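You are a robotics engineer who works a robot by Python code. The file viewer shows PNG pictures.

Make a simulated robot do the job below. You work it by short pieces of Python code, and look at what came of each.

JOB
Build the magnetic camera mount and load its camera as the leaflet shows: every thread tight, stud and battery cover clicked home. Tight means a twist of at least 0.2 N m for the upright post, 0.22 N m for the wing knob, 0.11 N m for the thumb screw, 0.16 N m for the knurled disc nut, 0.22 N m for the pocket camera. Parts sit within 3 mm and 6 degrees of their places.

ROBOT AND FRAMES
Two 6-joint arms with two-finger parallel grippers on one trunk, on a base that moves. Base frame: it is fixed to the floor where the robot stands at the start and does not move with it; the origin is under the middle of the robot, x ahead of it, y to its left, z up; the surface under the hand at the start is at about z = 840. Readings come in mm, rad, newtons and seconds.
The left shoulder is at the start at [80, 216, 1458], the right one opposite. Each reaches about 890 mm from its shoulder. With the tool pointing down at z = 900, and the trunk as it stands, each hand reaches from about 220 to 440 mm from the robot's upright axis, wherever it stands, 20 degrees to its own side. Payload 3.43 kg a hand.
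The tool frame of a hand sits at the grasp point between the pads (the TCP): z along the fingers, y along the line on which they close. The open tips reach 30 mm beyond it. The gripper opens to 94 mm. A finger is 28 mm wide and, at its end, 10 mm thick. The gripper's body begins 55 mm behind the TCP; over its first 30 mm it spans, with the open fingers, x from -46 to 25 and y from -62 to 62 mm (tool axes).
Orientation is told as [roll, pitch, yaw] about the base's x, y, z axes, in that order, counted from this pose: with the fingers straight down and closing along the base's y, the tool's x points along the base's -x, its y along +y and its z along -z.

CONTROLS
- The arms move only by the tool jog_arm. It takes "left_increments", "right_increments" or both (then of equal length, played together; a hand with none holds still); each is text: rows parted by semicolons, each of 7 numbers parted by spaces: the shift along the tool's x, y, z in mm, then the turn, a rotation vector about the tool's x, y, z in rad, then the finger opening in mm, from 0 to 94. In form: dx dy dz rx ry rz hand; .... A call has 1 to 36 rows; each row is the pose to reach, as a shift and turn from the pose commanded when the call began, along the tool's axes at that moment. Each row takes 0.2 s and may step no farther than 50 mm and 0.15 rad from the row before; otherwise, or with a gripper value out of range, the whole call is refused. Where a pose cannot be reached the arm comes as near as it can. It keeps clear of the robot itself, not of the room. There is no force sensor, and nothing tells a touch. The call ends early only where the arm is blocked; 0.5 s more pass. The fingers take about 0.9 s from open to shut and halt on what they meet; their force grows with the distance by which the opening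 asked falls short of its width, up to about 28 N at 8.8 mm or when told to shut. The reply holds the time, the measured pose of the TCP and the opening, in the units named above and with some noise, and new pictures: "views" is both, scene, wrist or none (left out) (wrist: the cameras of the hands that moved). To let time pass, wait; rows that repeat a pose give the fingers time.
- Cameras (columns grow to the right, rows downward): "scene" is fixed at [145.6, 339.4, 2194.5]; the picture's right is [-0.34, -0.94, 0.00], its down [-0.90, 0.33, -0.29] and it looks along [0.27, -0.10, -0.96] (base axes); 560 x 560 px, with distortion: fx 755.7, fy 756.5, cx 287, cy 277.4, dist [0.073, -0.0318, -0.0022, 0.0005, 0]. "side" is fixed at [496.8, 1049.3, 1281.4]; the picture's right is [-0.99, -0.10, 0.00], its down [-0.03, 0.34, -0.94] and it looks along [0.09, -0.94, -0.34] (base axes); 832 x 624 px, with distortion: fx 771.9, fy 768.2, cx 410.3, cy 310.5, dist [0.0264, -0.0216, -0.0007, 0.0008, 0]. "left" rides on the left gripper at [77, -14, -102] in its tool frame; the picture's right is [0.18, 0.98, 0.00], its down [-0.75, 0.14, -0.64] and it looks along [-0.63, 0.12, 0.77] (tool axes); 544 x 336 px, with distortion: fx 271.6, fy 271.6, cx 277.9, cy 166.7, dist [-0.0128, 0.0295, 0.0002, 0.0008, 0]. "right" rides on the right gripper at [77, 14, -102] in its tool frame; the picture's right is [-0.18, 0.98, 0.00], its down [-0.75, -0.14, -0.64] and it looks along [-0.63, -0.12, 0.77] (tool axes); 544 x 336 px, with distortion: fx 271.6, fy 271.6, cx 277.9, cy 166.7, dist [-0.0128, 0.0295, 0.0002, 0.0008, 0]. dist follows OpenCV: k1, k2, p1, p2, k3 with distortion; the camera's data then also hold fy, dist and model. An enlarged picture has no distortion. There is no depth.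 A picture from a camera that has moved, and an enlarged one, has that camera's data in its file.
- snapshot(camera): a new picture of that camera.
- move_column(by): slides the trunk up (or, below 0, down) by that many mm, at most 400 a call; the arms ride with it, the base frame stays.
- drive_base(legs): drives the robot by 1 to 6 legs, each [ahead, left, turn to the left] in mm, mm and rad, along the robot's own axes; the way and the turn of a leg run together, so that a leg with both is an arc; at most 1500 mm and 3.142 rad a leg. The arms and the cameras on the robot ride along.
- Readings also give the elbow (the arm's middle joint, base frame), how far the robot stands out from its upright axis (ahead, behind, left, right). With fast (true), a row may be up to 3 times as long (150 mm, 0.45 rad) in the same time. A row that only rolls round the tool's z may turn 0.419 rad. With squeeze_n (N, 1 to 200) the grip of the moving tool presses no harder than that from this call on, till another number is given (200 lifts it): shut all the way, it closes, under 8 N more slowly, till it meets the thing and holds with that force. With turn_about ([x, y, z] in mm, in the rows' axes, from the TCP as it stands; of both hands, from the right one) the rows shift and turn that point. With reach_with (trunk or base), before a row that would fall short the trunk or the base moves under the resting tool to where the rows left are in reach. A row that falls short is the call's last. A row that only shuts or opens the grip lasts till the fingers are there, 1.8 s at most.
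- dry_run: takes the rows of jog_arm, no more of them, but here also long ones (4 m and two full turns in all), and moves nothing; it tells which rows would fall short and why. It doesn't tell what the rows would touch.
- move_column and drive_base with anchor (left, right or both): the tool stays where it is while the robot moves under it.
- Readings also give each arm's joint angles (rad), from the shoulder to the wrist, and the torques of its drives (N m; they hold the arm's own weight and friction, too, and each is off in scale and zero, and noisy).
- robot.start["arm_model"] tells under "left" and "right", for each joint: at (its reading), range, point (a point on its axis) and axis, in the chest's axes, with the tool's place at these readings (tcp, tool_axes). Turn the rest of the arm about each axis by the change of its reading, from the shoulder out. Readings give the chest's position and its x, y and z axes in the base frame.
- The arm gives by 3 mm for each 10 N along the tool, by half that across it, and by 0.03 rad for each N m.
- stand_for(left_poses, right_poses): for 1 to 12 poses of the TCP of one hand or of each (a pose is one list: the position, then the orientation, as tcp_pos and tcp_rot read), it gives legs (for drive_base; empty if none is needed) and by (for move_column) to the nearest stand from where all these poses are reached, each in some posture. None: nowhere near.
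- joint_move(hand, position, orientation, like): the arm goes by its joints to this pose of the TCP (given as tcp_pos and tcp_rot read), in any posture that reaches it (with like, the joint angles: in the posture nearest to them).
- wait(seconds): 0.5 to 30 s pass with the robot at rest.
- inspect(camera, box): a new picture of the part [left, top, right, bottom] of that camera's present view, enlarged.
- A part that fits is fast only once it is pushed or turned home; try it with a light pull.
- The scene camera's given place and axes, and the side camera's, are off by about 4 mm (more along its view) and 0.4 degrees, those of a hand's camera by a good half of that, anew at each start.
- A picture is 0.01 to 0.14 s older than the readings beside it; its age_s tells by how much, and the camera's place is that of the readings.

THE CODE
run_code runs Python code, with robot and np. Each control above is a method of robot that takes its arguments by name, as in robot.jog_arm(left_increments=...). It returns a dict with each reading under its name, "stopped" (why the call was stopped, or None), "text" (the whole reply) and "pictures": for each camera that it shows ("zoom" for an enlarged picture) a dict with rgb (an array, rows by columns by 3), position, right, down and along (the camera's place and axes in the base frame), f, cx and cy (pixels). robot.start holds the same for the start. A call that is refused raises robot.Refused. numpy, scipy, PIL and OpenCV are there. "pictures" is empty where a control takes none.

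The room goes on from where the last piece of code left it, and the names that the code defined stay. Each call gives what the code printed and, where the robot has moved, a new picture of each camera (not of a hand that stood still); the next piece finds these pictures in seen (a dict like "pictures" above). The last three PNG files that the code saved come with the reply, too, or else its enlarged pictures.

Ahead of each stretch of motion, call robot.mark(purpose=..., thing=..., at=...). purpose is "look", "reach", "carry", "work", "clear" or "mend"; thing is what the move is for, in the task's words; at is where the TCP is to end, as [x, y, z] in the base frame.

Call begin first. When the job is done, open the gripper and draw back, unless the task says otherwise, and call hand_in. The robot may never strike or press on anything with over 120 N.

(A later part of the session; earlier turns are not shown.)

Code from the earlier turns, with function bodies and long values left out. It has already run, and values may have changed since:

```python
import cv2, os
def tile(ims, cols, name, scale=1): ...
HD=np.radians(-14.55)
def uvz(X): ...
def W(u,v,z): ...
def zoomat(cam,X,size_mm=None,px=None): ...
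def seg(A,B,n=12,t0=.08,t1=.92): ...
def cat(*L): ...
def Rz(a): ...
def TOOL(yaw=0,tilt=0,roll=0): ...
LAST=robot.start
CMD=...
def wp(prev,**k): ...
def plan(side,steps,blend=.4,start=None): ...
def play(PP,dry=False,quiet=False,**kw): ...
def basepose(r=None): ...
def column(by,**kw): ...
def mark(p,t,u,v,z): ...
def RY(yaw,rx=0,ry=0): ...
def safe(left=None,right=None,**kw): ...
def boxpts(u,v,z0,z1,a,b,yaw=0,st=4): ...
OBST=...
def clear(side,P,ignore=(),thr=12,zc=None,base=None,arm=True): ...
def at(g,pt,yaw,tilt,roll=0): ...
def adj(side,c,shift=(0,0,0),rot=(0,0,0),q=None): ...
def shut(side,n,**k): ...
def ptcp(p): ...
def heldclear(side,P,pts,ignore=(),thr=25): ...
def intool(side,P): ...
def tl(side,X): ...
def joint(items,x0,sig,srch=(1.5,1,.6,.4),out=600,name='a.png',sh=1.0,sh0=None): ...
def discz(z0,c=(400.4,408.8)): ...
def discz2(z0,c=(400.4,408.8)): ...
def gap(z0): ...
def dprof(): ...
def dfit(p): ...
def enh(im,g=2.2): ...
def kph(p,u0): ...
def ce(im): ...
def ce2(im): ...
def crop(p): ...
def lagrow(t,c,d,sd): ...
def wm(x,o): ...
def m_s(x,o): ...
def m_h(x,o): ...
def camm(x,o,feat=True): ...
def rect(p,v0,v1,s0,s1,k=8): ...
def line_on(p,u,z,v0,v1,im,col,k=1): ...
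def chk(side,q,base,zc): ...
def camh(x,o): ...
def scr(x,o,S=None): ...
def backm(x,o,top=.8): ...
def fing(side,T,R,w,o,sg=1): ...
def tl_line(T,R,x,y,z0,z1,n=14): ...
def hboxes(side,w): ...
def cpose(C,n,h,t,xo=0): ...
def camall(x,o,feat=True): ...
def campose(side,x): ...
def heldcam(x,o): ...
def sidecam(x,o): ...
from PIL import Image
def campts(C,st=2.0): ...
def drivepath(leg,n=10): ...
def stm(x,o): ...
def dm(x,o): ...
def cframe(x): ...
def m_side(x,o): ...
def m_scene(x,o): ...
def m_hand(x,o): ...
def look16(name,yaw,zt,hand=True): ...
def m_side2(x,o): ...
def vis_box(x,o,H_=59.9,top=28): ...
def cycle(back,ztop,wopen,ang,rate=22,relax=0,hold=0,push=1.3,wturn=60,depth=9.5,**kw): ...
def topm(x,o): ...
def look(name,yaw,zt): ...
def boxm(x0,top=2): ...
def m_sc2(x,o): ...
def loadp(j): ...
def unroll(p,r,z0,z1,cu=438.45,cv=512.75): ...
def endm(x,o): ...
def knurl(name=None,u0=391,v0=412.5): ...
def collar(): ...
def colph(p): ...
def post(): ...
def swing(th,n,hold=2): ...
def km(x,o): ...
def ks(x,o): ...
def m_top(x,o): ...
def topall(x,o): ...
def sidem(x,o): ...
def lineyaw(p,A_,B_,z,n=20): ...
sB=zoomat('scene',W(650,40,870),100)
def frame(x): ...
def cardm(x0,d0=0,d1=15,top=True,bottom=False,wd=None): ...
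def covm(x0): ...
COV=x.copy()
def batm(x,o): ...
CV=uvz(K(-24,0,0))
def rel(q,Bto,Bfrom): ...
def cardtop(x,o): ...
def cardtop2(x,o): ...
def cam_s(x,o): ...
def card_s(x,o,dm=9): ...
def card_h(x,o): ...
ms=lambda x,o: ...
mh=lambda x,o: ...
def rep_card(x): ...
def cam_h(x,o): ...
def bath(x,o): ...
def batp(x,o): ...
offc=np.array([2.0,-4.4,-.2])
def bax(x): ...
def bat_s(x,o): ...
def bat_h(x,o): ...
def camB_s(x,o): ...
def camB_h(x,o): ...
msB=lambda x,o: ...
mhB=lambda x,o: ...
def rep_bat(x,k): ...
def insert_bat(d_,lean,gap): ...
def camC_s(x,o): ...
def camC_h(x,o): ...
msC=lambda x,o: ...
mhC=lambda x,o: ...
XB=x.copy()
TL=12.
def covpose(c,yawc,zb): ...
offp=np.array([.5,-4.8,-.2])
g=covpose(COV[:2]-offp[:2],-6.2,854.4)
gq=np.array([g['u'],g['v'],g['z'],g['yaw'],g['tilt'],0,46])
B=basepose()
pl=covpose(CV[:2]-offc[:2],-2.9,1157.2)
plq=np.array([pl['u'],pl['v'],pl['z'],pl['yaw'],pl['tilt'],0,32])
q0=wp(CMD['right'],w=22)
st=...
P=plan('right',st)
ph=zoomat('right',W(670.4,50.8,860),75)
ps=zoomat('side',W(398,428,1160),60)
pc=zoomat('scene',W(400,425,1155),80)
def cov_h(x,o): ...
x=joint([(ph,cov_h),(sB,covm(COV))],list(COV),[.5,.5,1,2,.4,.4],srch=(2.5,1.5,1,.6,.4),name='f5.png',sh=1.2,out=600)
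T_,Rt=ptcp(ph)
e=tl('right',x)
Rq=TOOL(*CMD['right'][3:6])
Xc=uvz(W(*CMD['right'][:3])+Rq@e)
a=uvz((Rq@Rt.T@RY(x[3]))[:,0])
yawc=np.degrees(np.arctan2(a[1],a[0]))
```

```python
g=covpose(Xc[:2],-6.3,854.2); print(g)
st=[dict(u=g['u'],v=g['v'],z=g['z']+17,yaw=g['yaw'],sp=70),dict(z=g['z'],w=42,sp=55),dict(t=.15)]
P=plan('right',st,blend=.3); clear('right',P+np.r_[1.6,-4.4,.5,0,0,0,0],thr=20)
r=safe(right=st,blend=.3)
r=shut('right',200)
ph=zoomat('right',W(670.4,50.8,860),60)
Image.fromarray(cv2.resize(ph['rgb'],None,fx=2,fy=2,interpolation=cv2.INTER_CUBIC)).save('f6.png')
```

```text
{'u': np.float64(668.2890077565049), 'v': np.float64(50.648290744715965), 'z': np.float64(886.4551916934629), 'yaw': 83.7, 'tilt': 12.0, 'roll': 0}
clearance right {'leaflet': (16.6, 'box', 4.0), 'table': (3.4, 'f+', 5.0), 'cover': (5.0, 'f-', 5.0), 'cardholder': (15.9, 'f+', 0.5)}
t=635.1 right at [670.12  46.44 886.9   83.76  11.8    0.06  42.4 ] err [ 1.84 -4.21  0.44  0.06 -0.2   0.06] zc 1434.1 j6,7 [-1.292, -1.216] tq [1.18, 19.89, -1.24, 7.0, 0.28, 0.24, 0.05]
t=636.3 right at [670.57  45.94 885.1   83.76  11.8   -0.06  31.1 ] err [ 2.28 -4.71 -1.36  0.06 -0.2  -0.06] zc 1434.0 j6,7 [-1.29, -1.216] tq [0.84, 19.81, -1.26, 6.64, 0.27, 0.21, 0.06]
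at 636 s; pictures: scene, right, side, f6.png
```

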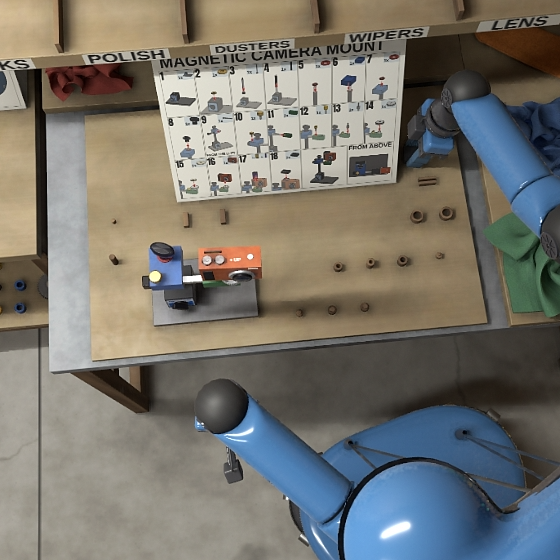

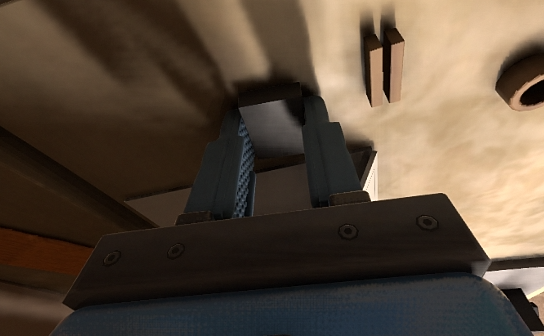

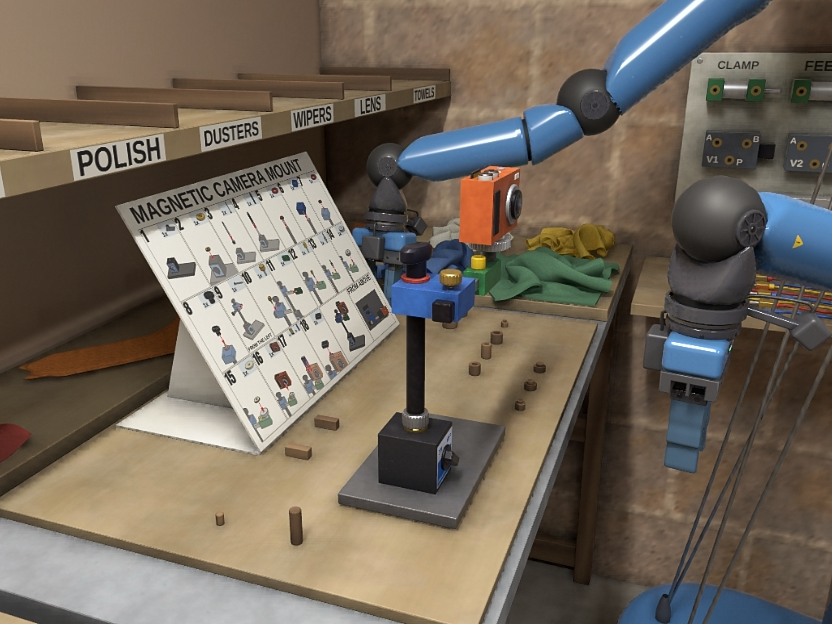

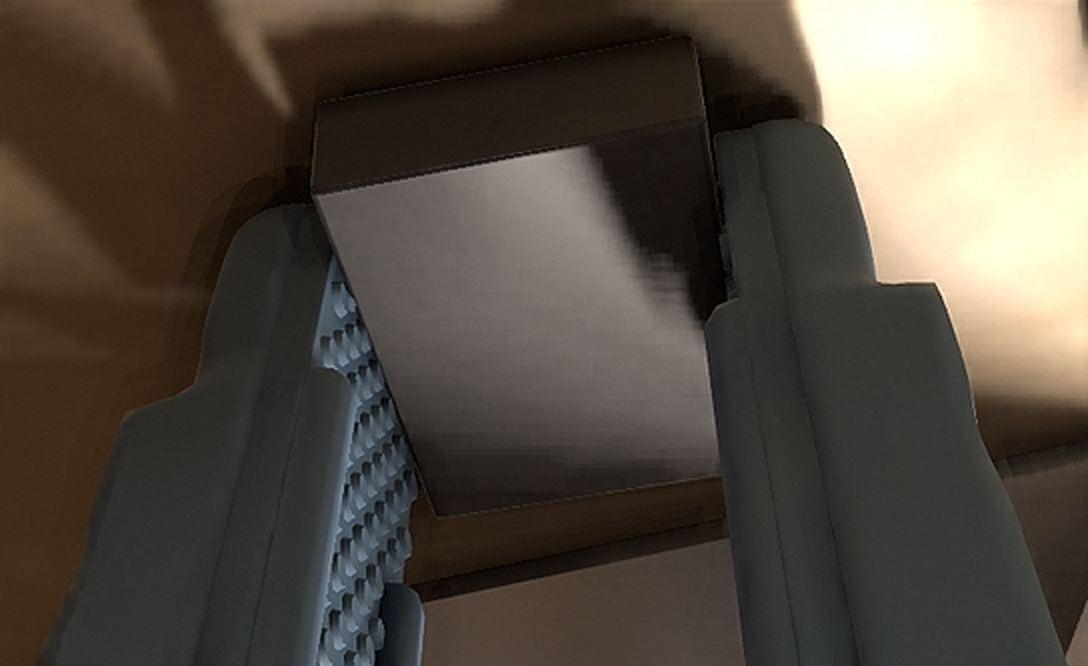

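```python
del OBST['cover']
HV=intool('right',boxpts(Xc[0],Xc[1],851.7,862.9,32,42,-6.3,4))
Kc,Rc,cc=frame(XB[:6]); CV=uvz(Kc(-24,0,0)); print(CV)
offc=np.array([2.1,-5.0,.2])
pl=covpose(CV[:2]-offc[:2],-2.9,1168)
st=[dict(dz=25,du=-4,sp=90),dict(u=625,v=70,z=985,sp=200),dict(u=570,v=280,z=1140),dict(u=470,v=395,z=1208,yaw=pl['yaw']),dict(u=pl['u'],v=pl['v'],z=pl['z']+5,sp=130),dict(z=pl['z'],sp=40),dict(t=.3)]
P=plan('right',st); print(len(P)); O=np.r_[offc,0,0,0,0]; clear('right',P+O,thr=25); heldclear('right',P+O,HV,thr=25); print([chk('right',q_,basepose(),1434) for q_ in P])
mark('carry','battery cover',pl['u']+2,pl['v']-5,pl['z']-10.5)
r=safe(right=st)
ps=zoomat('side',W(399,436,1165),60); ph=zoomat('right',W(399,428,1165),62); pc=zoomat('scene',W(400,430,1160),80)
Image.fromarray(ps['rgb']).save('f7.png'); Image.fromarray(cv2.resize(ph['rgb'],None,fx=2,fy=2,interpolation=cv2.INTER_CUBIC)).save('f8.png'); Image.fromarray(pc['rgb']).save('f9.png')
```

```text
[ 399.33  432.72 1155.03]
21
clearance right {'leaflet': (17.6, 'box', 0.0), 'table': (8.0, 'f-', 0.0), 'camera': (13.3, 'f-', 20.0), 'card': (7.2, 'f-', 19.0), 'batA': (6.2, 'f+', 19.0), 'batB': (8.9, 'f+', 19.0)}
held {'leaflet': (9.0, np.float64(3.0)), 'table': (4.5, np.float64(0.0)), 'camera': (10.8, np.float64(20.0)), 'card': (4.7, np.float64(20.0)), 'batA': (3.8, np.float64(20.0)), 'batB': (3.8, np.float64(20.0))}
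[(0.649, 666), (0.618, 656), (0.495, 635), (0.365, 609), (0.275, 591), (0.223, 584), (0.185, 583), (0.155, 585), (0.133, 590), (0.121, 598), (0.109, 604), (0.092, 607), (0.08, 610), (0.078, 616), (0.08, 620), (0.08, 619), (0.081, 618), (0.088, 618), (0.093, 618), (0.094, 618), (0.094, 618)]
t=640.7 right at [ 399.3   427.53 1200.2    87.14   12.09    0.17   31.1 ] err [ 2.3  -5.66 -0.06  0.04  0.09  0.17] zc 1434.0 j6,7 [-1.929, -0.38] tq [0.92, 23.71, -1.2, 6.5, 0.19, 0.55, 0.06]
at 641 s; pictures: scene, right, side, f7.png, f8.png, f9.png
```

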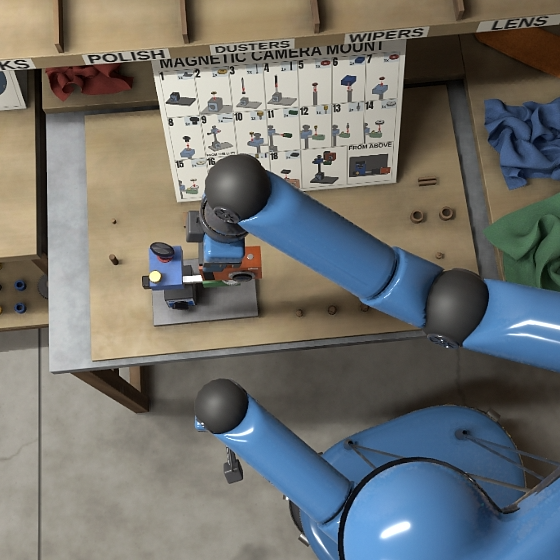

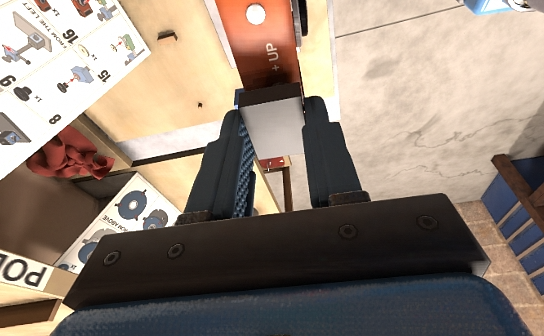

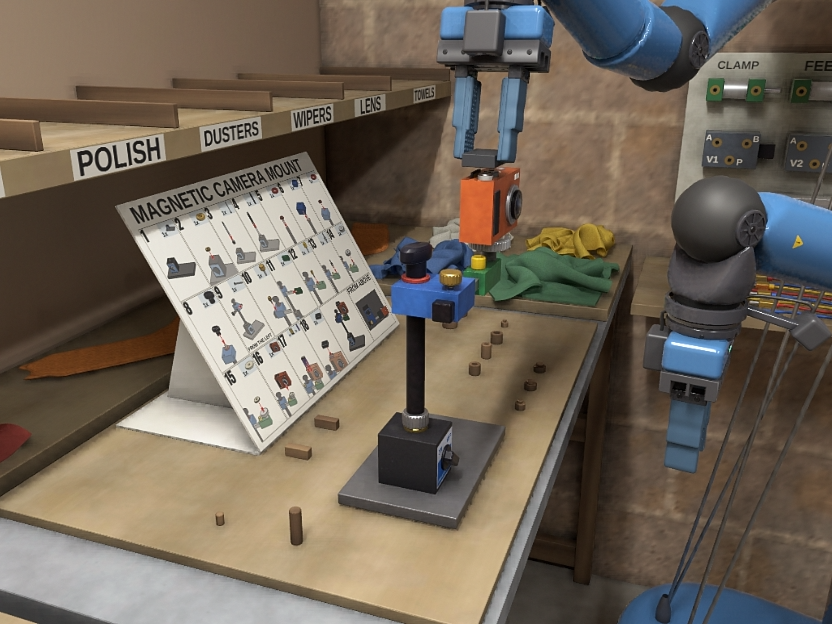

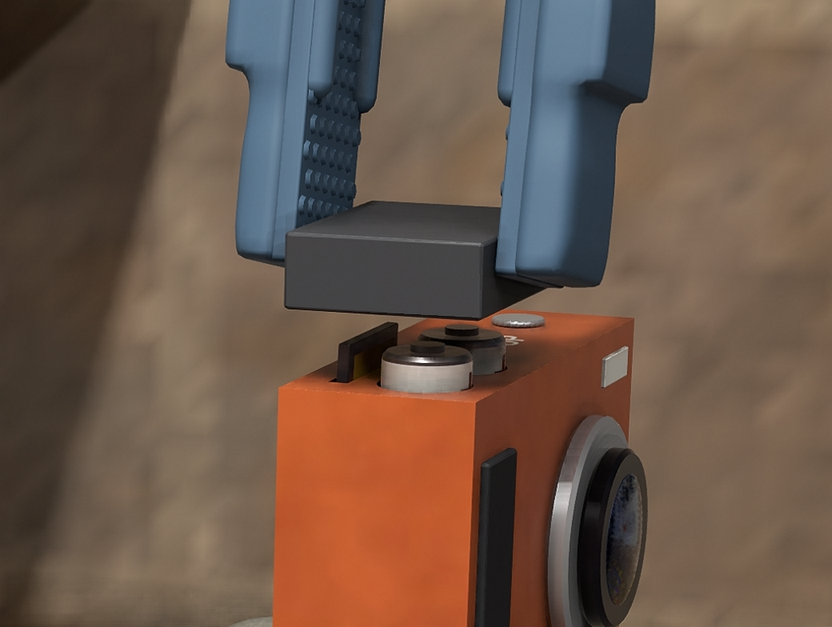

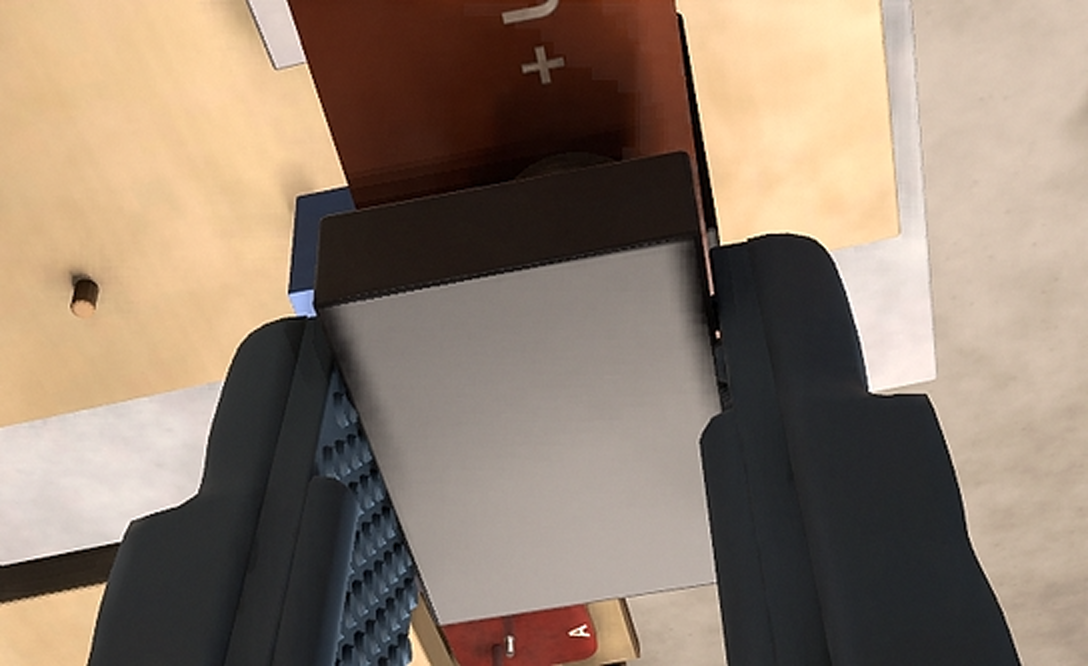

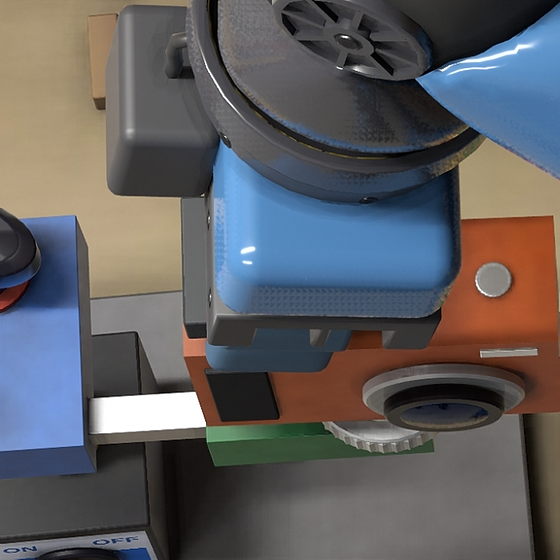

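```python
CA,CB,CH=15.92,20.92,11.0
def cv_s(x,o):
    K,R,c=frame(x); a,b,h=CA,CB,x[6]
    return cat(seg(K(a,b,h),K(-a,b,h),14),seg(K(a,b,0),K(a,b,h),6,.2,.85),seg(K(-a,b,h),K(-a,-2,h),8),seg(K(a,-b,0),K(-2,-b,0),8),seg(K(a,b,0),K(a,-b,0),10))
def cv_c(x,o):
    K,R,c=frame(x); a,b,h=CA,CB,x[6]
    return cat(seg(K(a,b,h),K(-a,b,h),12),seg(K(a,b,0),K(a,b-5,0),3),seg(K(-a,b,h),K(-a,b-5,h),3))
def cv_h(x,o):
    K,R,c=frame(x); a,b,h=CA,CB,x[6]
    return cat(seg(K(a,-b,0),K(-a,-b,0),12),seg(K(a,-b,h),K(-a,-b,h),12),seg(K(a,-b,0),K(a,-b,h),5,.2,.85),seg(K(a,b,0),K(-a+2,b,0),12),seg(K(a,-8,0),K(a,b,0),8))
def cm_s(x,o):
    K,R,c=frame(x)
    return cat(seg(K(-45,16,0),K(-30,16,0),5),seg(K(45,8,0),K(45,-16,0),7),seg(K(-45,16,0),K(-45,16,30),8),seg(K(-45,-16,0),K(-45,-16,30),8),seg(K(45,-16,0),K(45,-16,15),4),seg(K(-45,-16,0),K(45,-16,0),10))
def cm_c(x,o):
    K,R,c=frame(x)
    return cat(seg(K(22,16,0),K(45,16,0),8),seg(K(45,16,0),K(45,-16,0),8),seg(K(-45,-16,0),K(-45,-16,59.9),8),seg(K(-45,-16,59.9),K(-5,-16,59.9),8),seg(K(20,-16,0),K(45,-16,0),6))
def cm_h(x,o):
    K,R,c=frame(x)
    return cat(seg(K(-8,16,0),K(8,16,0),10),seg(K(-6,-16,0),K(6,-16,0),8))
f3=lambda A_,B_: (lambda x,o: cat(A_(x[:6],o),B_(x[6:],o)))
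x0=[*XB[:6],399.2,432.5,1177,-2.9,0,0,11]
x=joint([(ps,f3(cm_s,cv_s)),(pc,f3(cm_c,cv_c)),(ph,f3(cm_h,cv_h))],x0,[.3,.3,.2,.3,.2,.2,2,2,2,1,1,1,.3],srch=(1.5,1,.7,.5,.35),name='g1.png',sh=2,out=650)
def rep_cov(x):
    Kc,Rc,cc=frame(x[:6]); Kd,Rd,cd=frame(x[6:12]); s=uvz(Kc(-24,0,0)); b=uvz(Kd(0,0,x[12]))
    print('place',s,'cover bottom',b,'diff',s-b,'lean cover',np.degrees(uvz(Rd[:,2])[:2]),'lean cam',np.degrees(uvz(Rc[:,2])[:2]),'yaw diff',x[3]+90-x[9]); return s,b
s_,b_=rep_cov(x); XC=x.copy(); print('bottom in tool',tl('right',b_))
```

```text
fit [ 398.05  408.95 1154.99  -92.77    0.2     0.25  399.25  431.92 1178.54   -2.48   -0.42    0.37   11.13] shift {'right': array([-0.62, -2.58,  1.15])} rms 0.12 (196, 211)
place [ 399.21  432.93 1155.09] cover bottom [ 399.17  431.84 1167.41] diff [  0.04   1.09 -12.32] lean cover [0.39 0.4 ] lean cam [-0.21 -0.24] yaw diff -0.2885996000369211
bottom in tool [ 3.46  0.87 31.55]
at 641 s; pictures: g1.png
```

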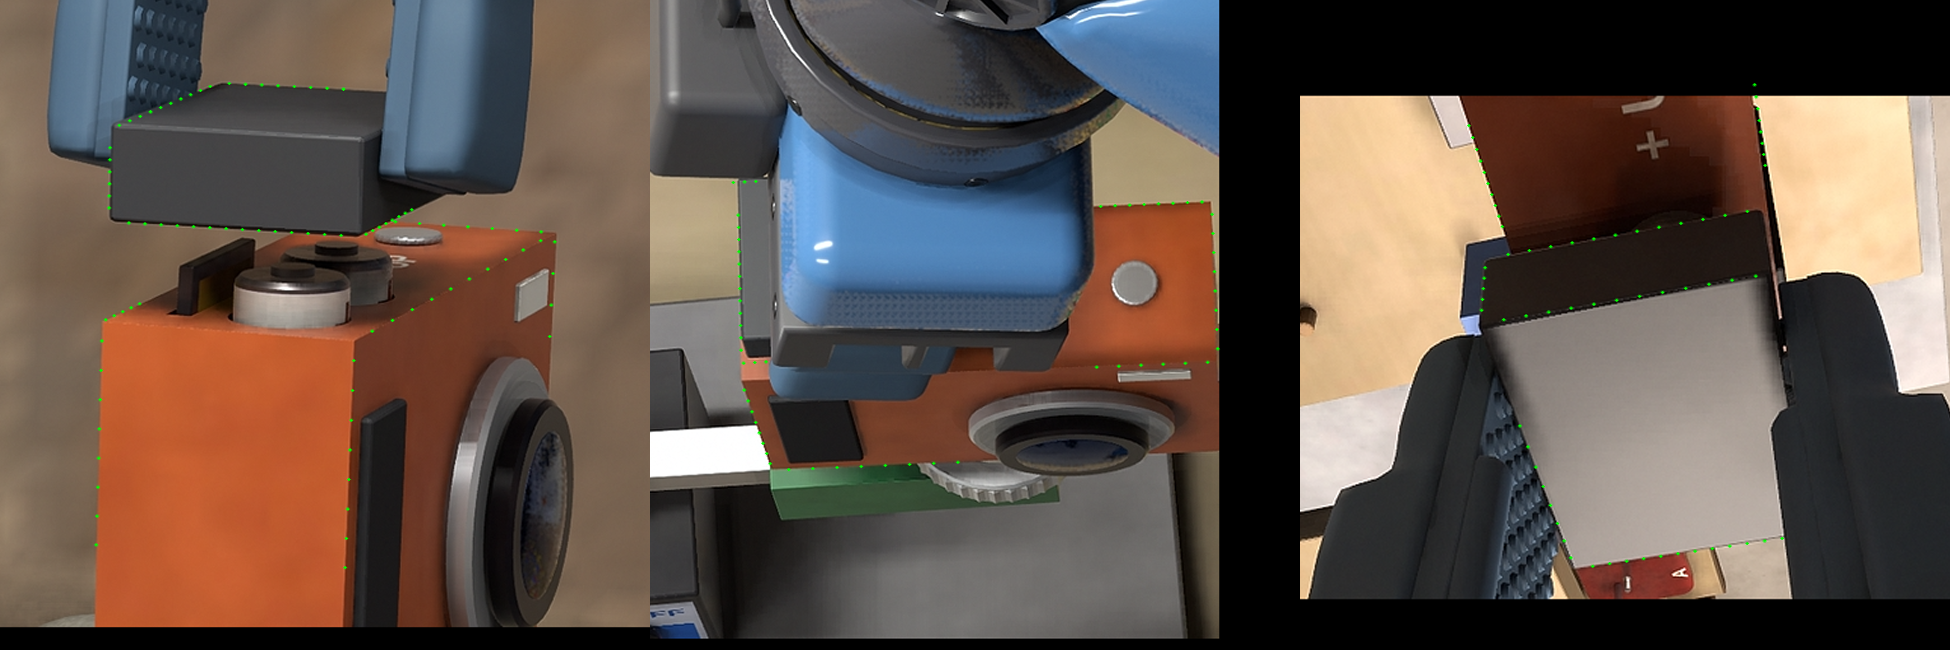

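```python
q=CMD['right']; c=q[:3]+Rz(-HD)@TOOL(*q[3:6])@np.array([3.46,.87,32])
a=adj('right',c,shift=(0.05,1.0,-3.5),rot=(.55,-.45,-.25))
t0=LAST['right_joint torques']
r=safe(right=[dict(**a,sp=15,t=.3),dict(t=.1),dict(dz=-8.6,sp=18),dict(t=.3)],blend=.2)
ps=zoomat('side',W(399,436,1160),60); ph=zoomat('right',W(399,420,1158),62); pc=zoomat('scene',W(400,430,1160),80)
Image.fromarray(ps['rgb']).save('g2.png'); Image.fromarray(cv2.resize(ph['rgb'],None,fx=2,fy=2,interpolation=cv2.INTER_CUBIC)).save('g3.png')
x0=XC+np.array([0]*6+[.05,1.0,-12.1,-.25,.5,-.45,0])
x=joint([(ps,f3(cm_s,cv_s)),(pc,f3(cm_c,cv_c))],x0,[.4,.3,.5,.3,.3,.3,1,1,2,.5,.5,.5,.05],srch=(1.5,1,.7,.5,.35),name='g4.png',sh=2,out=650)
s_,b_=rep_cov(x)
```

```text
t=642.1 right at [ 398.24  429.21 1189.1    86.8    12.38   -0.34   31.1 ] err [ 1.46 -4.66  0.97 -0.14 -0.2   0.09] zc 1434.1 j6,7 [-1.902, -0.375] tq [0.92, 22.2, -1.23, 6.19, 0.05, 0.24, 0.04]
fit [ 397.68  408.54 1154.69  -92.71    0.48    0.49  398.24  433.58 1166.6    -2.79   -0.33   -0.45   11.15] shift {} rms 0.11 (117, 144)
place [ 398.81  432.52 1154.89] cover bottom [ 398.32  433.51 1155.45] diff [ 0.49 -0.99 -0.56] lean cover [-0.44  0.36] lean cam [-0.5  -0.47] yaw diff 0.07844704759131105
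at 642 s; pictures: scene, right, side, g2.png, g3.png, g4.png
```

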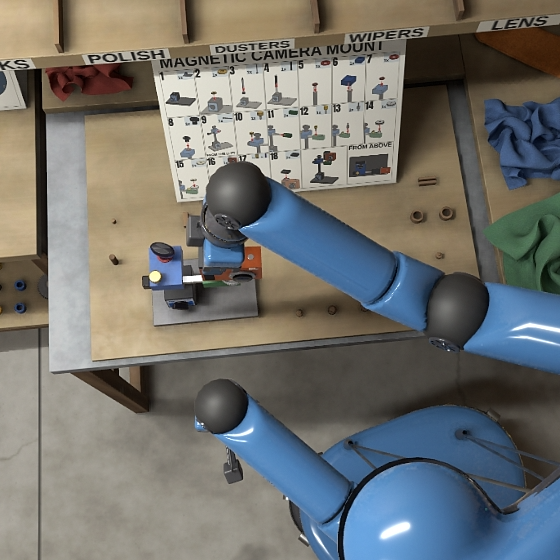

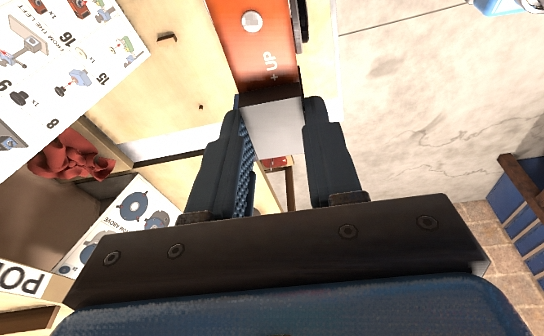

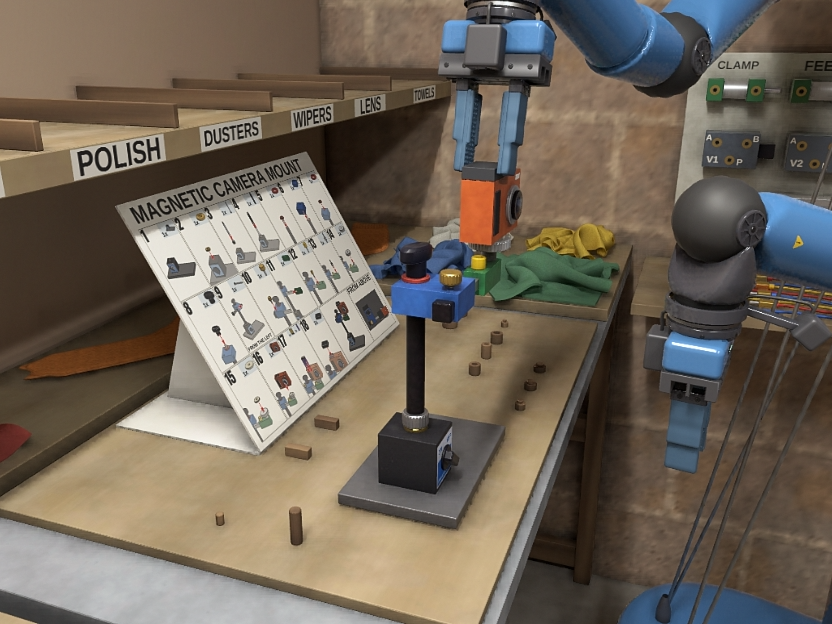

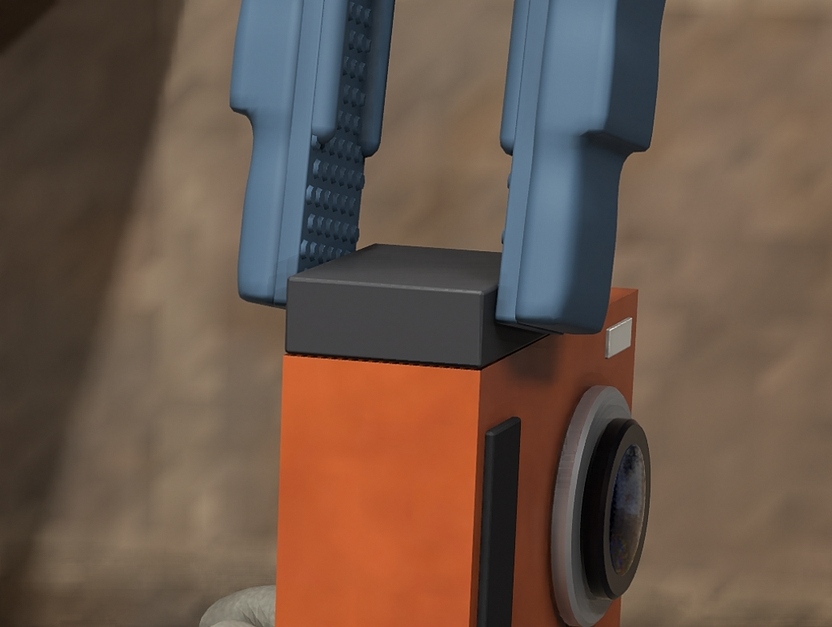

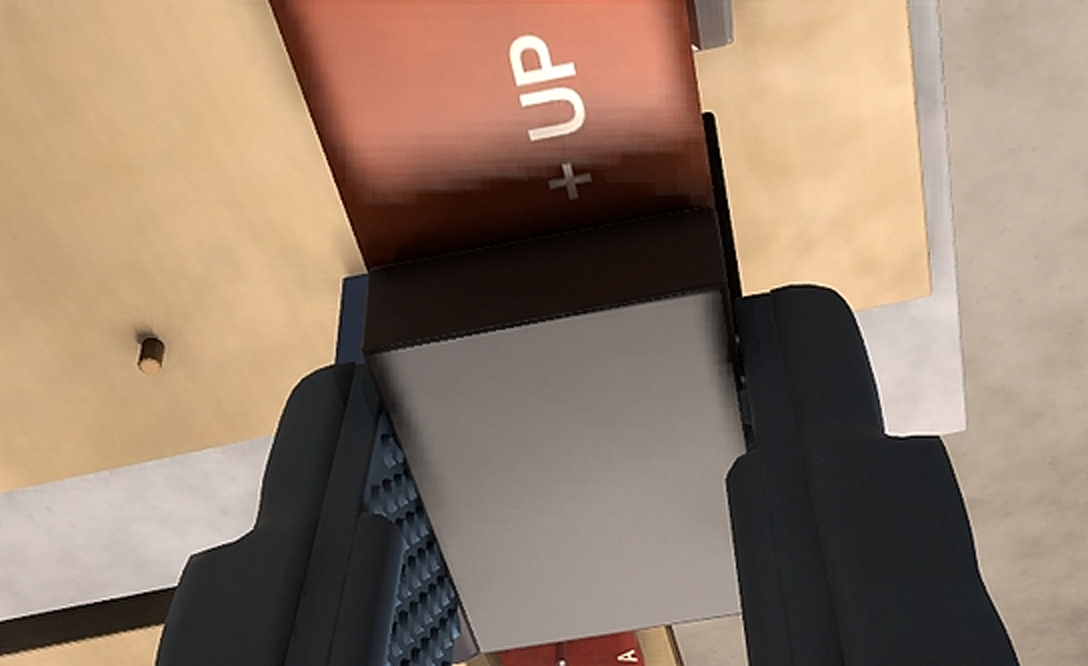

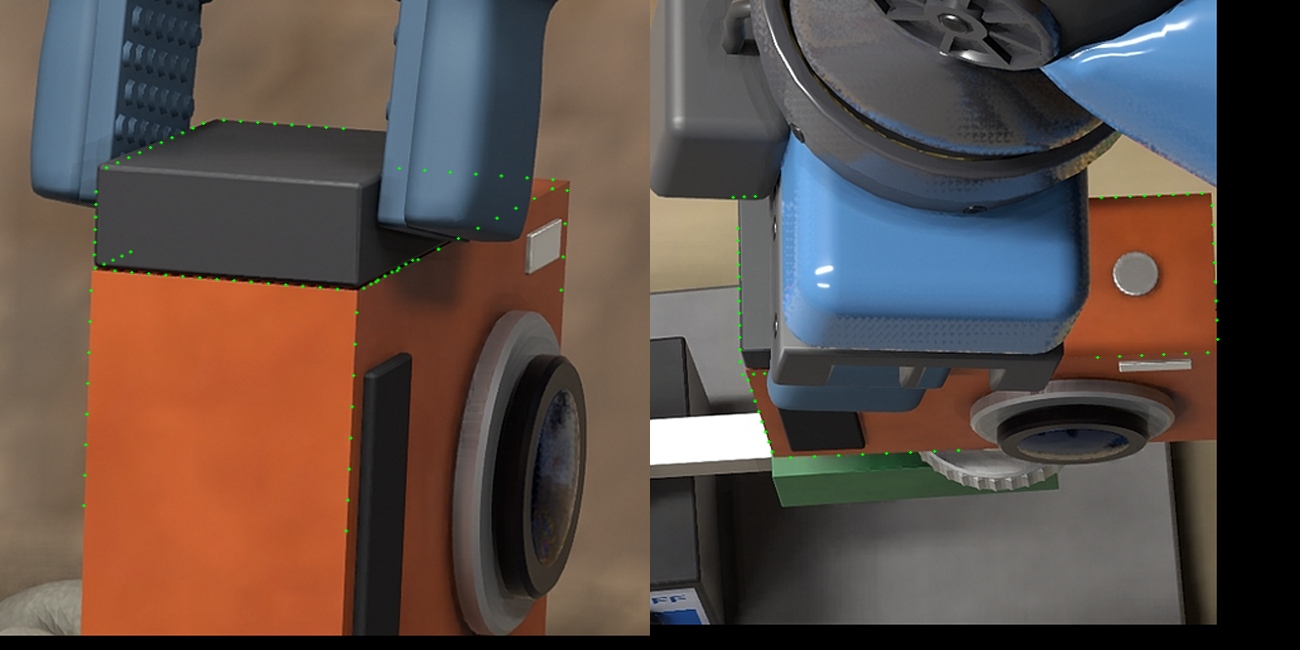

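```python
mark('work','battery cover',399,428.5,1184)
zN=CMD['right'][2]+.6
PSb=ps
r=safe(right=[dict(dz=-6.5,du=.3,sp=14),dict(t=.3)],blend=.2)
print('force about %.1f N'%((23.5-r['right_joint torques'][1])/.62))
ps=zoomat('side',W(399,436,1160),60); pm=zoomat('side',W(400,440,1080),75)
tile([PSb['rgb'],ps['rgb']],2,'g5.png'); Image.fromarray(pm['rgb']).save('g6.png')
```

```text
t=643.2 right at [ 398.37  428.73 1188.9    86.86   12.49   -0.34   31.1 ] err [ 1.28 -5.14  7.27 -0.08 -0.08  0.09] zc 1434.4 j6,7 [-1.897, -0.377] tq [1.73, 16.09, -1.25, 3.59, -0.1, 0.07, 0.09]
force about 12.0 N
at 643 s; pictures: scene, side, g5.png, g6.png
```

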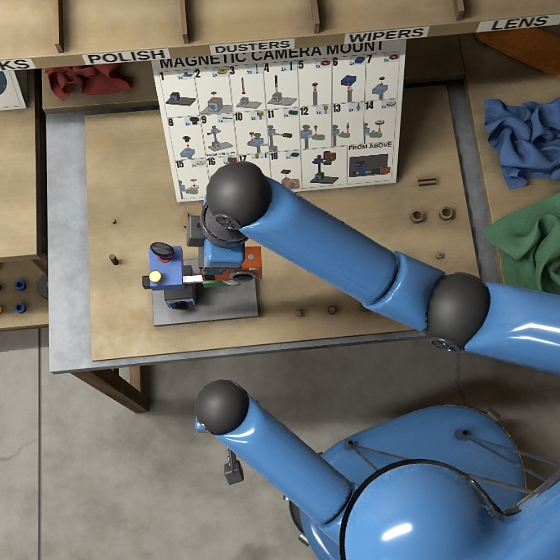

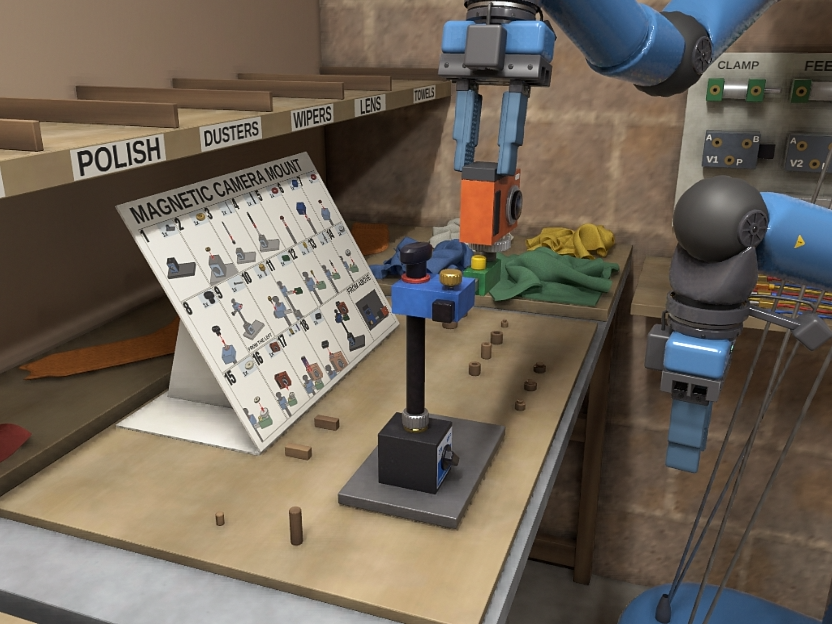

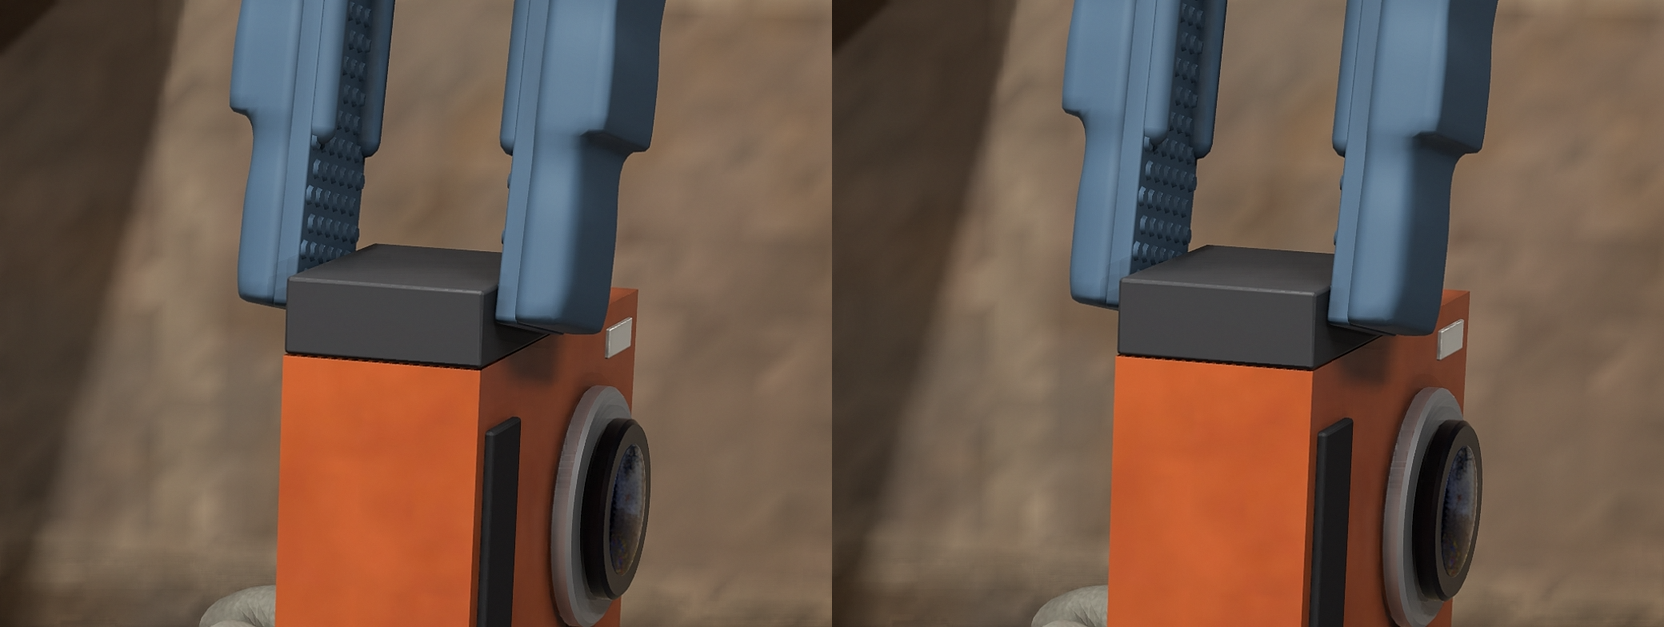

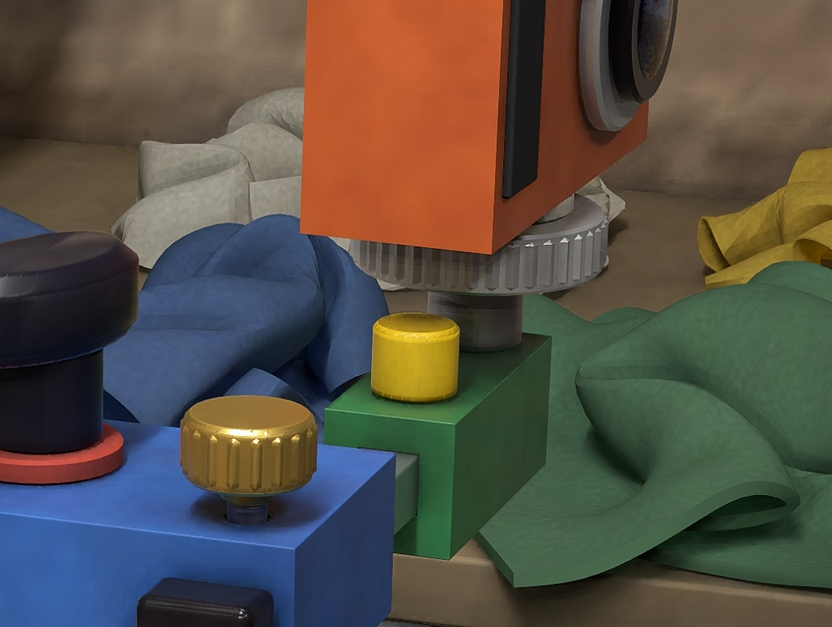

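```python
PSp=ps
r=safe(right=[dict(z=zN+3.2,sp=22),dict(t=.3)],blend=.2)
print('pull about %.1f N'%((r['right_joint torques'][1]-23.5)/.62))
ps=zoomat('side',W(399,436,1160),60)
tile([PSp['rgb'],ps['rgb']],2,'g7.png')
```

```text
t=644.3 right at [ 398.78  429.15 1189.3    86.8    12.2    -0.11   31.1 ] err [ 1.69 -4.73 -2.63 -0.14 -0.37  0.32] zc 1434.1 j6,7 [-1.908, -0.375] tq [1.66, 26.25, -1.24, 8.18, 0.03, 0.63, 0.05]
pull about 4.4 N
at 644 s; pictures: scene, side, g7.png
```

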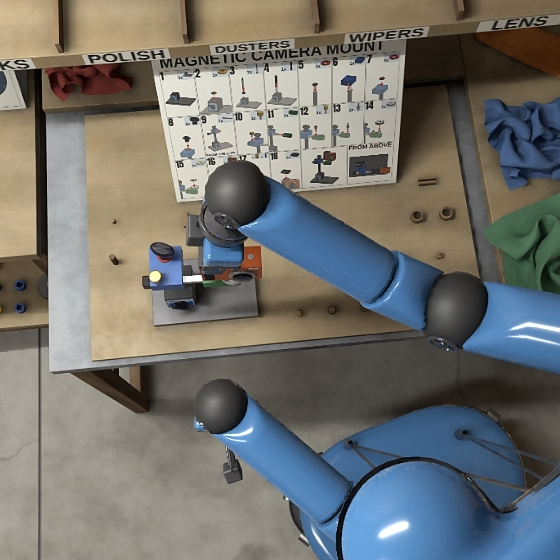

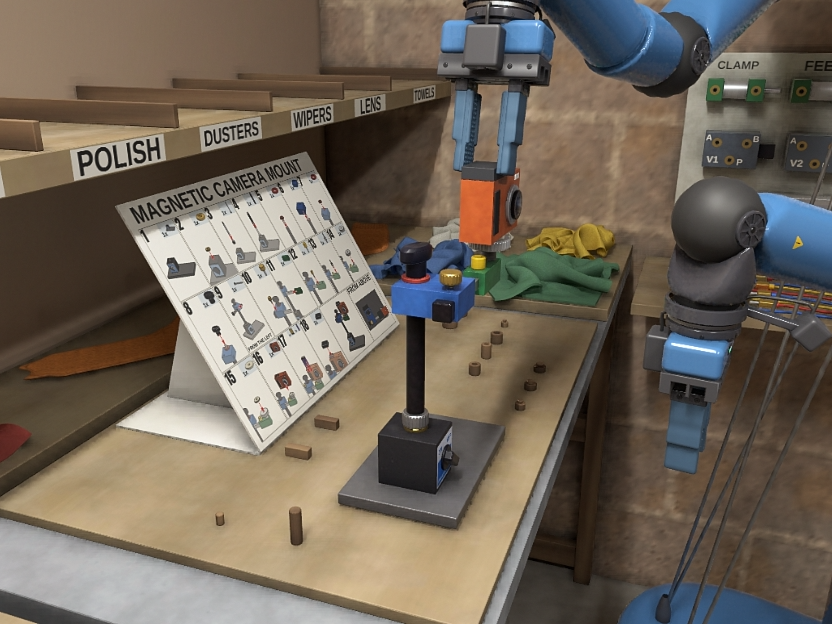

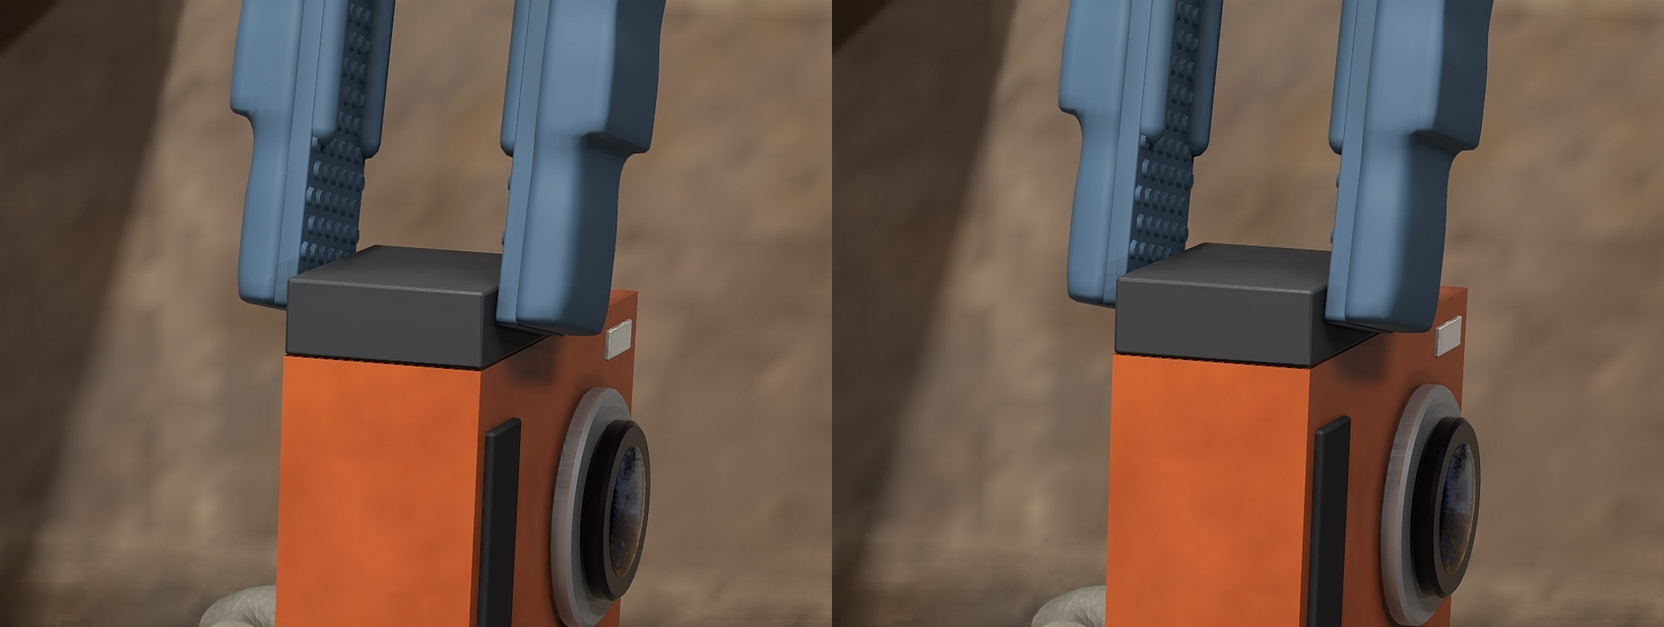

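```python
q=wp(CMD['right'],z=zN); q1=wp(q,w=38); q2=wp(q1,dz=3); q3=wp(q2,w=0)
r=play({'right':np.array([q,q,q1,q2,q2,q3,q3])})
ps0=zoomat('side',W(399,436,1160),60); t0=r['right_joint torques'][1]
r=safe(right=[dict(dz=3.2,sp=16),dict(t=.3)],blend=.2)
print('pull about %.1f N'%((r['right_joint torques'][1]-23.5)/.62))
ps=zoomat('side',W(399,436,1160),60)
tile([ps0['rgb'],ps['rgb']],2,'g8.png')
```

```text
t=646.7 right at [ 400.07  428.14 1192.1    86.91   12.78   -0.23   31.1 ] err [ 2.99 -5.73  0.37 -0.03  0.2   0.2 ] zc 1433.1 j6,7 [-1.904, -0.377] tq [0.95, 22.92, -1.23, 6.83, 0.16, 0.51, 0.06]
t=647.6 right at [ 398.22  428.9  1195.1    86.91   12.89   -0.23   31.1 ] err [ 1.14 -4.97  0.17 -0.03  0.32  0.2 ] zc 1433.2 j6,7 [-1.909, -0.374] tq [1.21, 22.57, -1.23, 6.87, 0.21, 0.49, 0.09]
pull about -1.5 N
at 648 s; pictures: scene, right, side, g8.png
```

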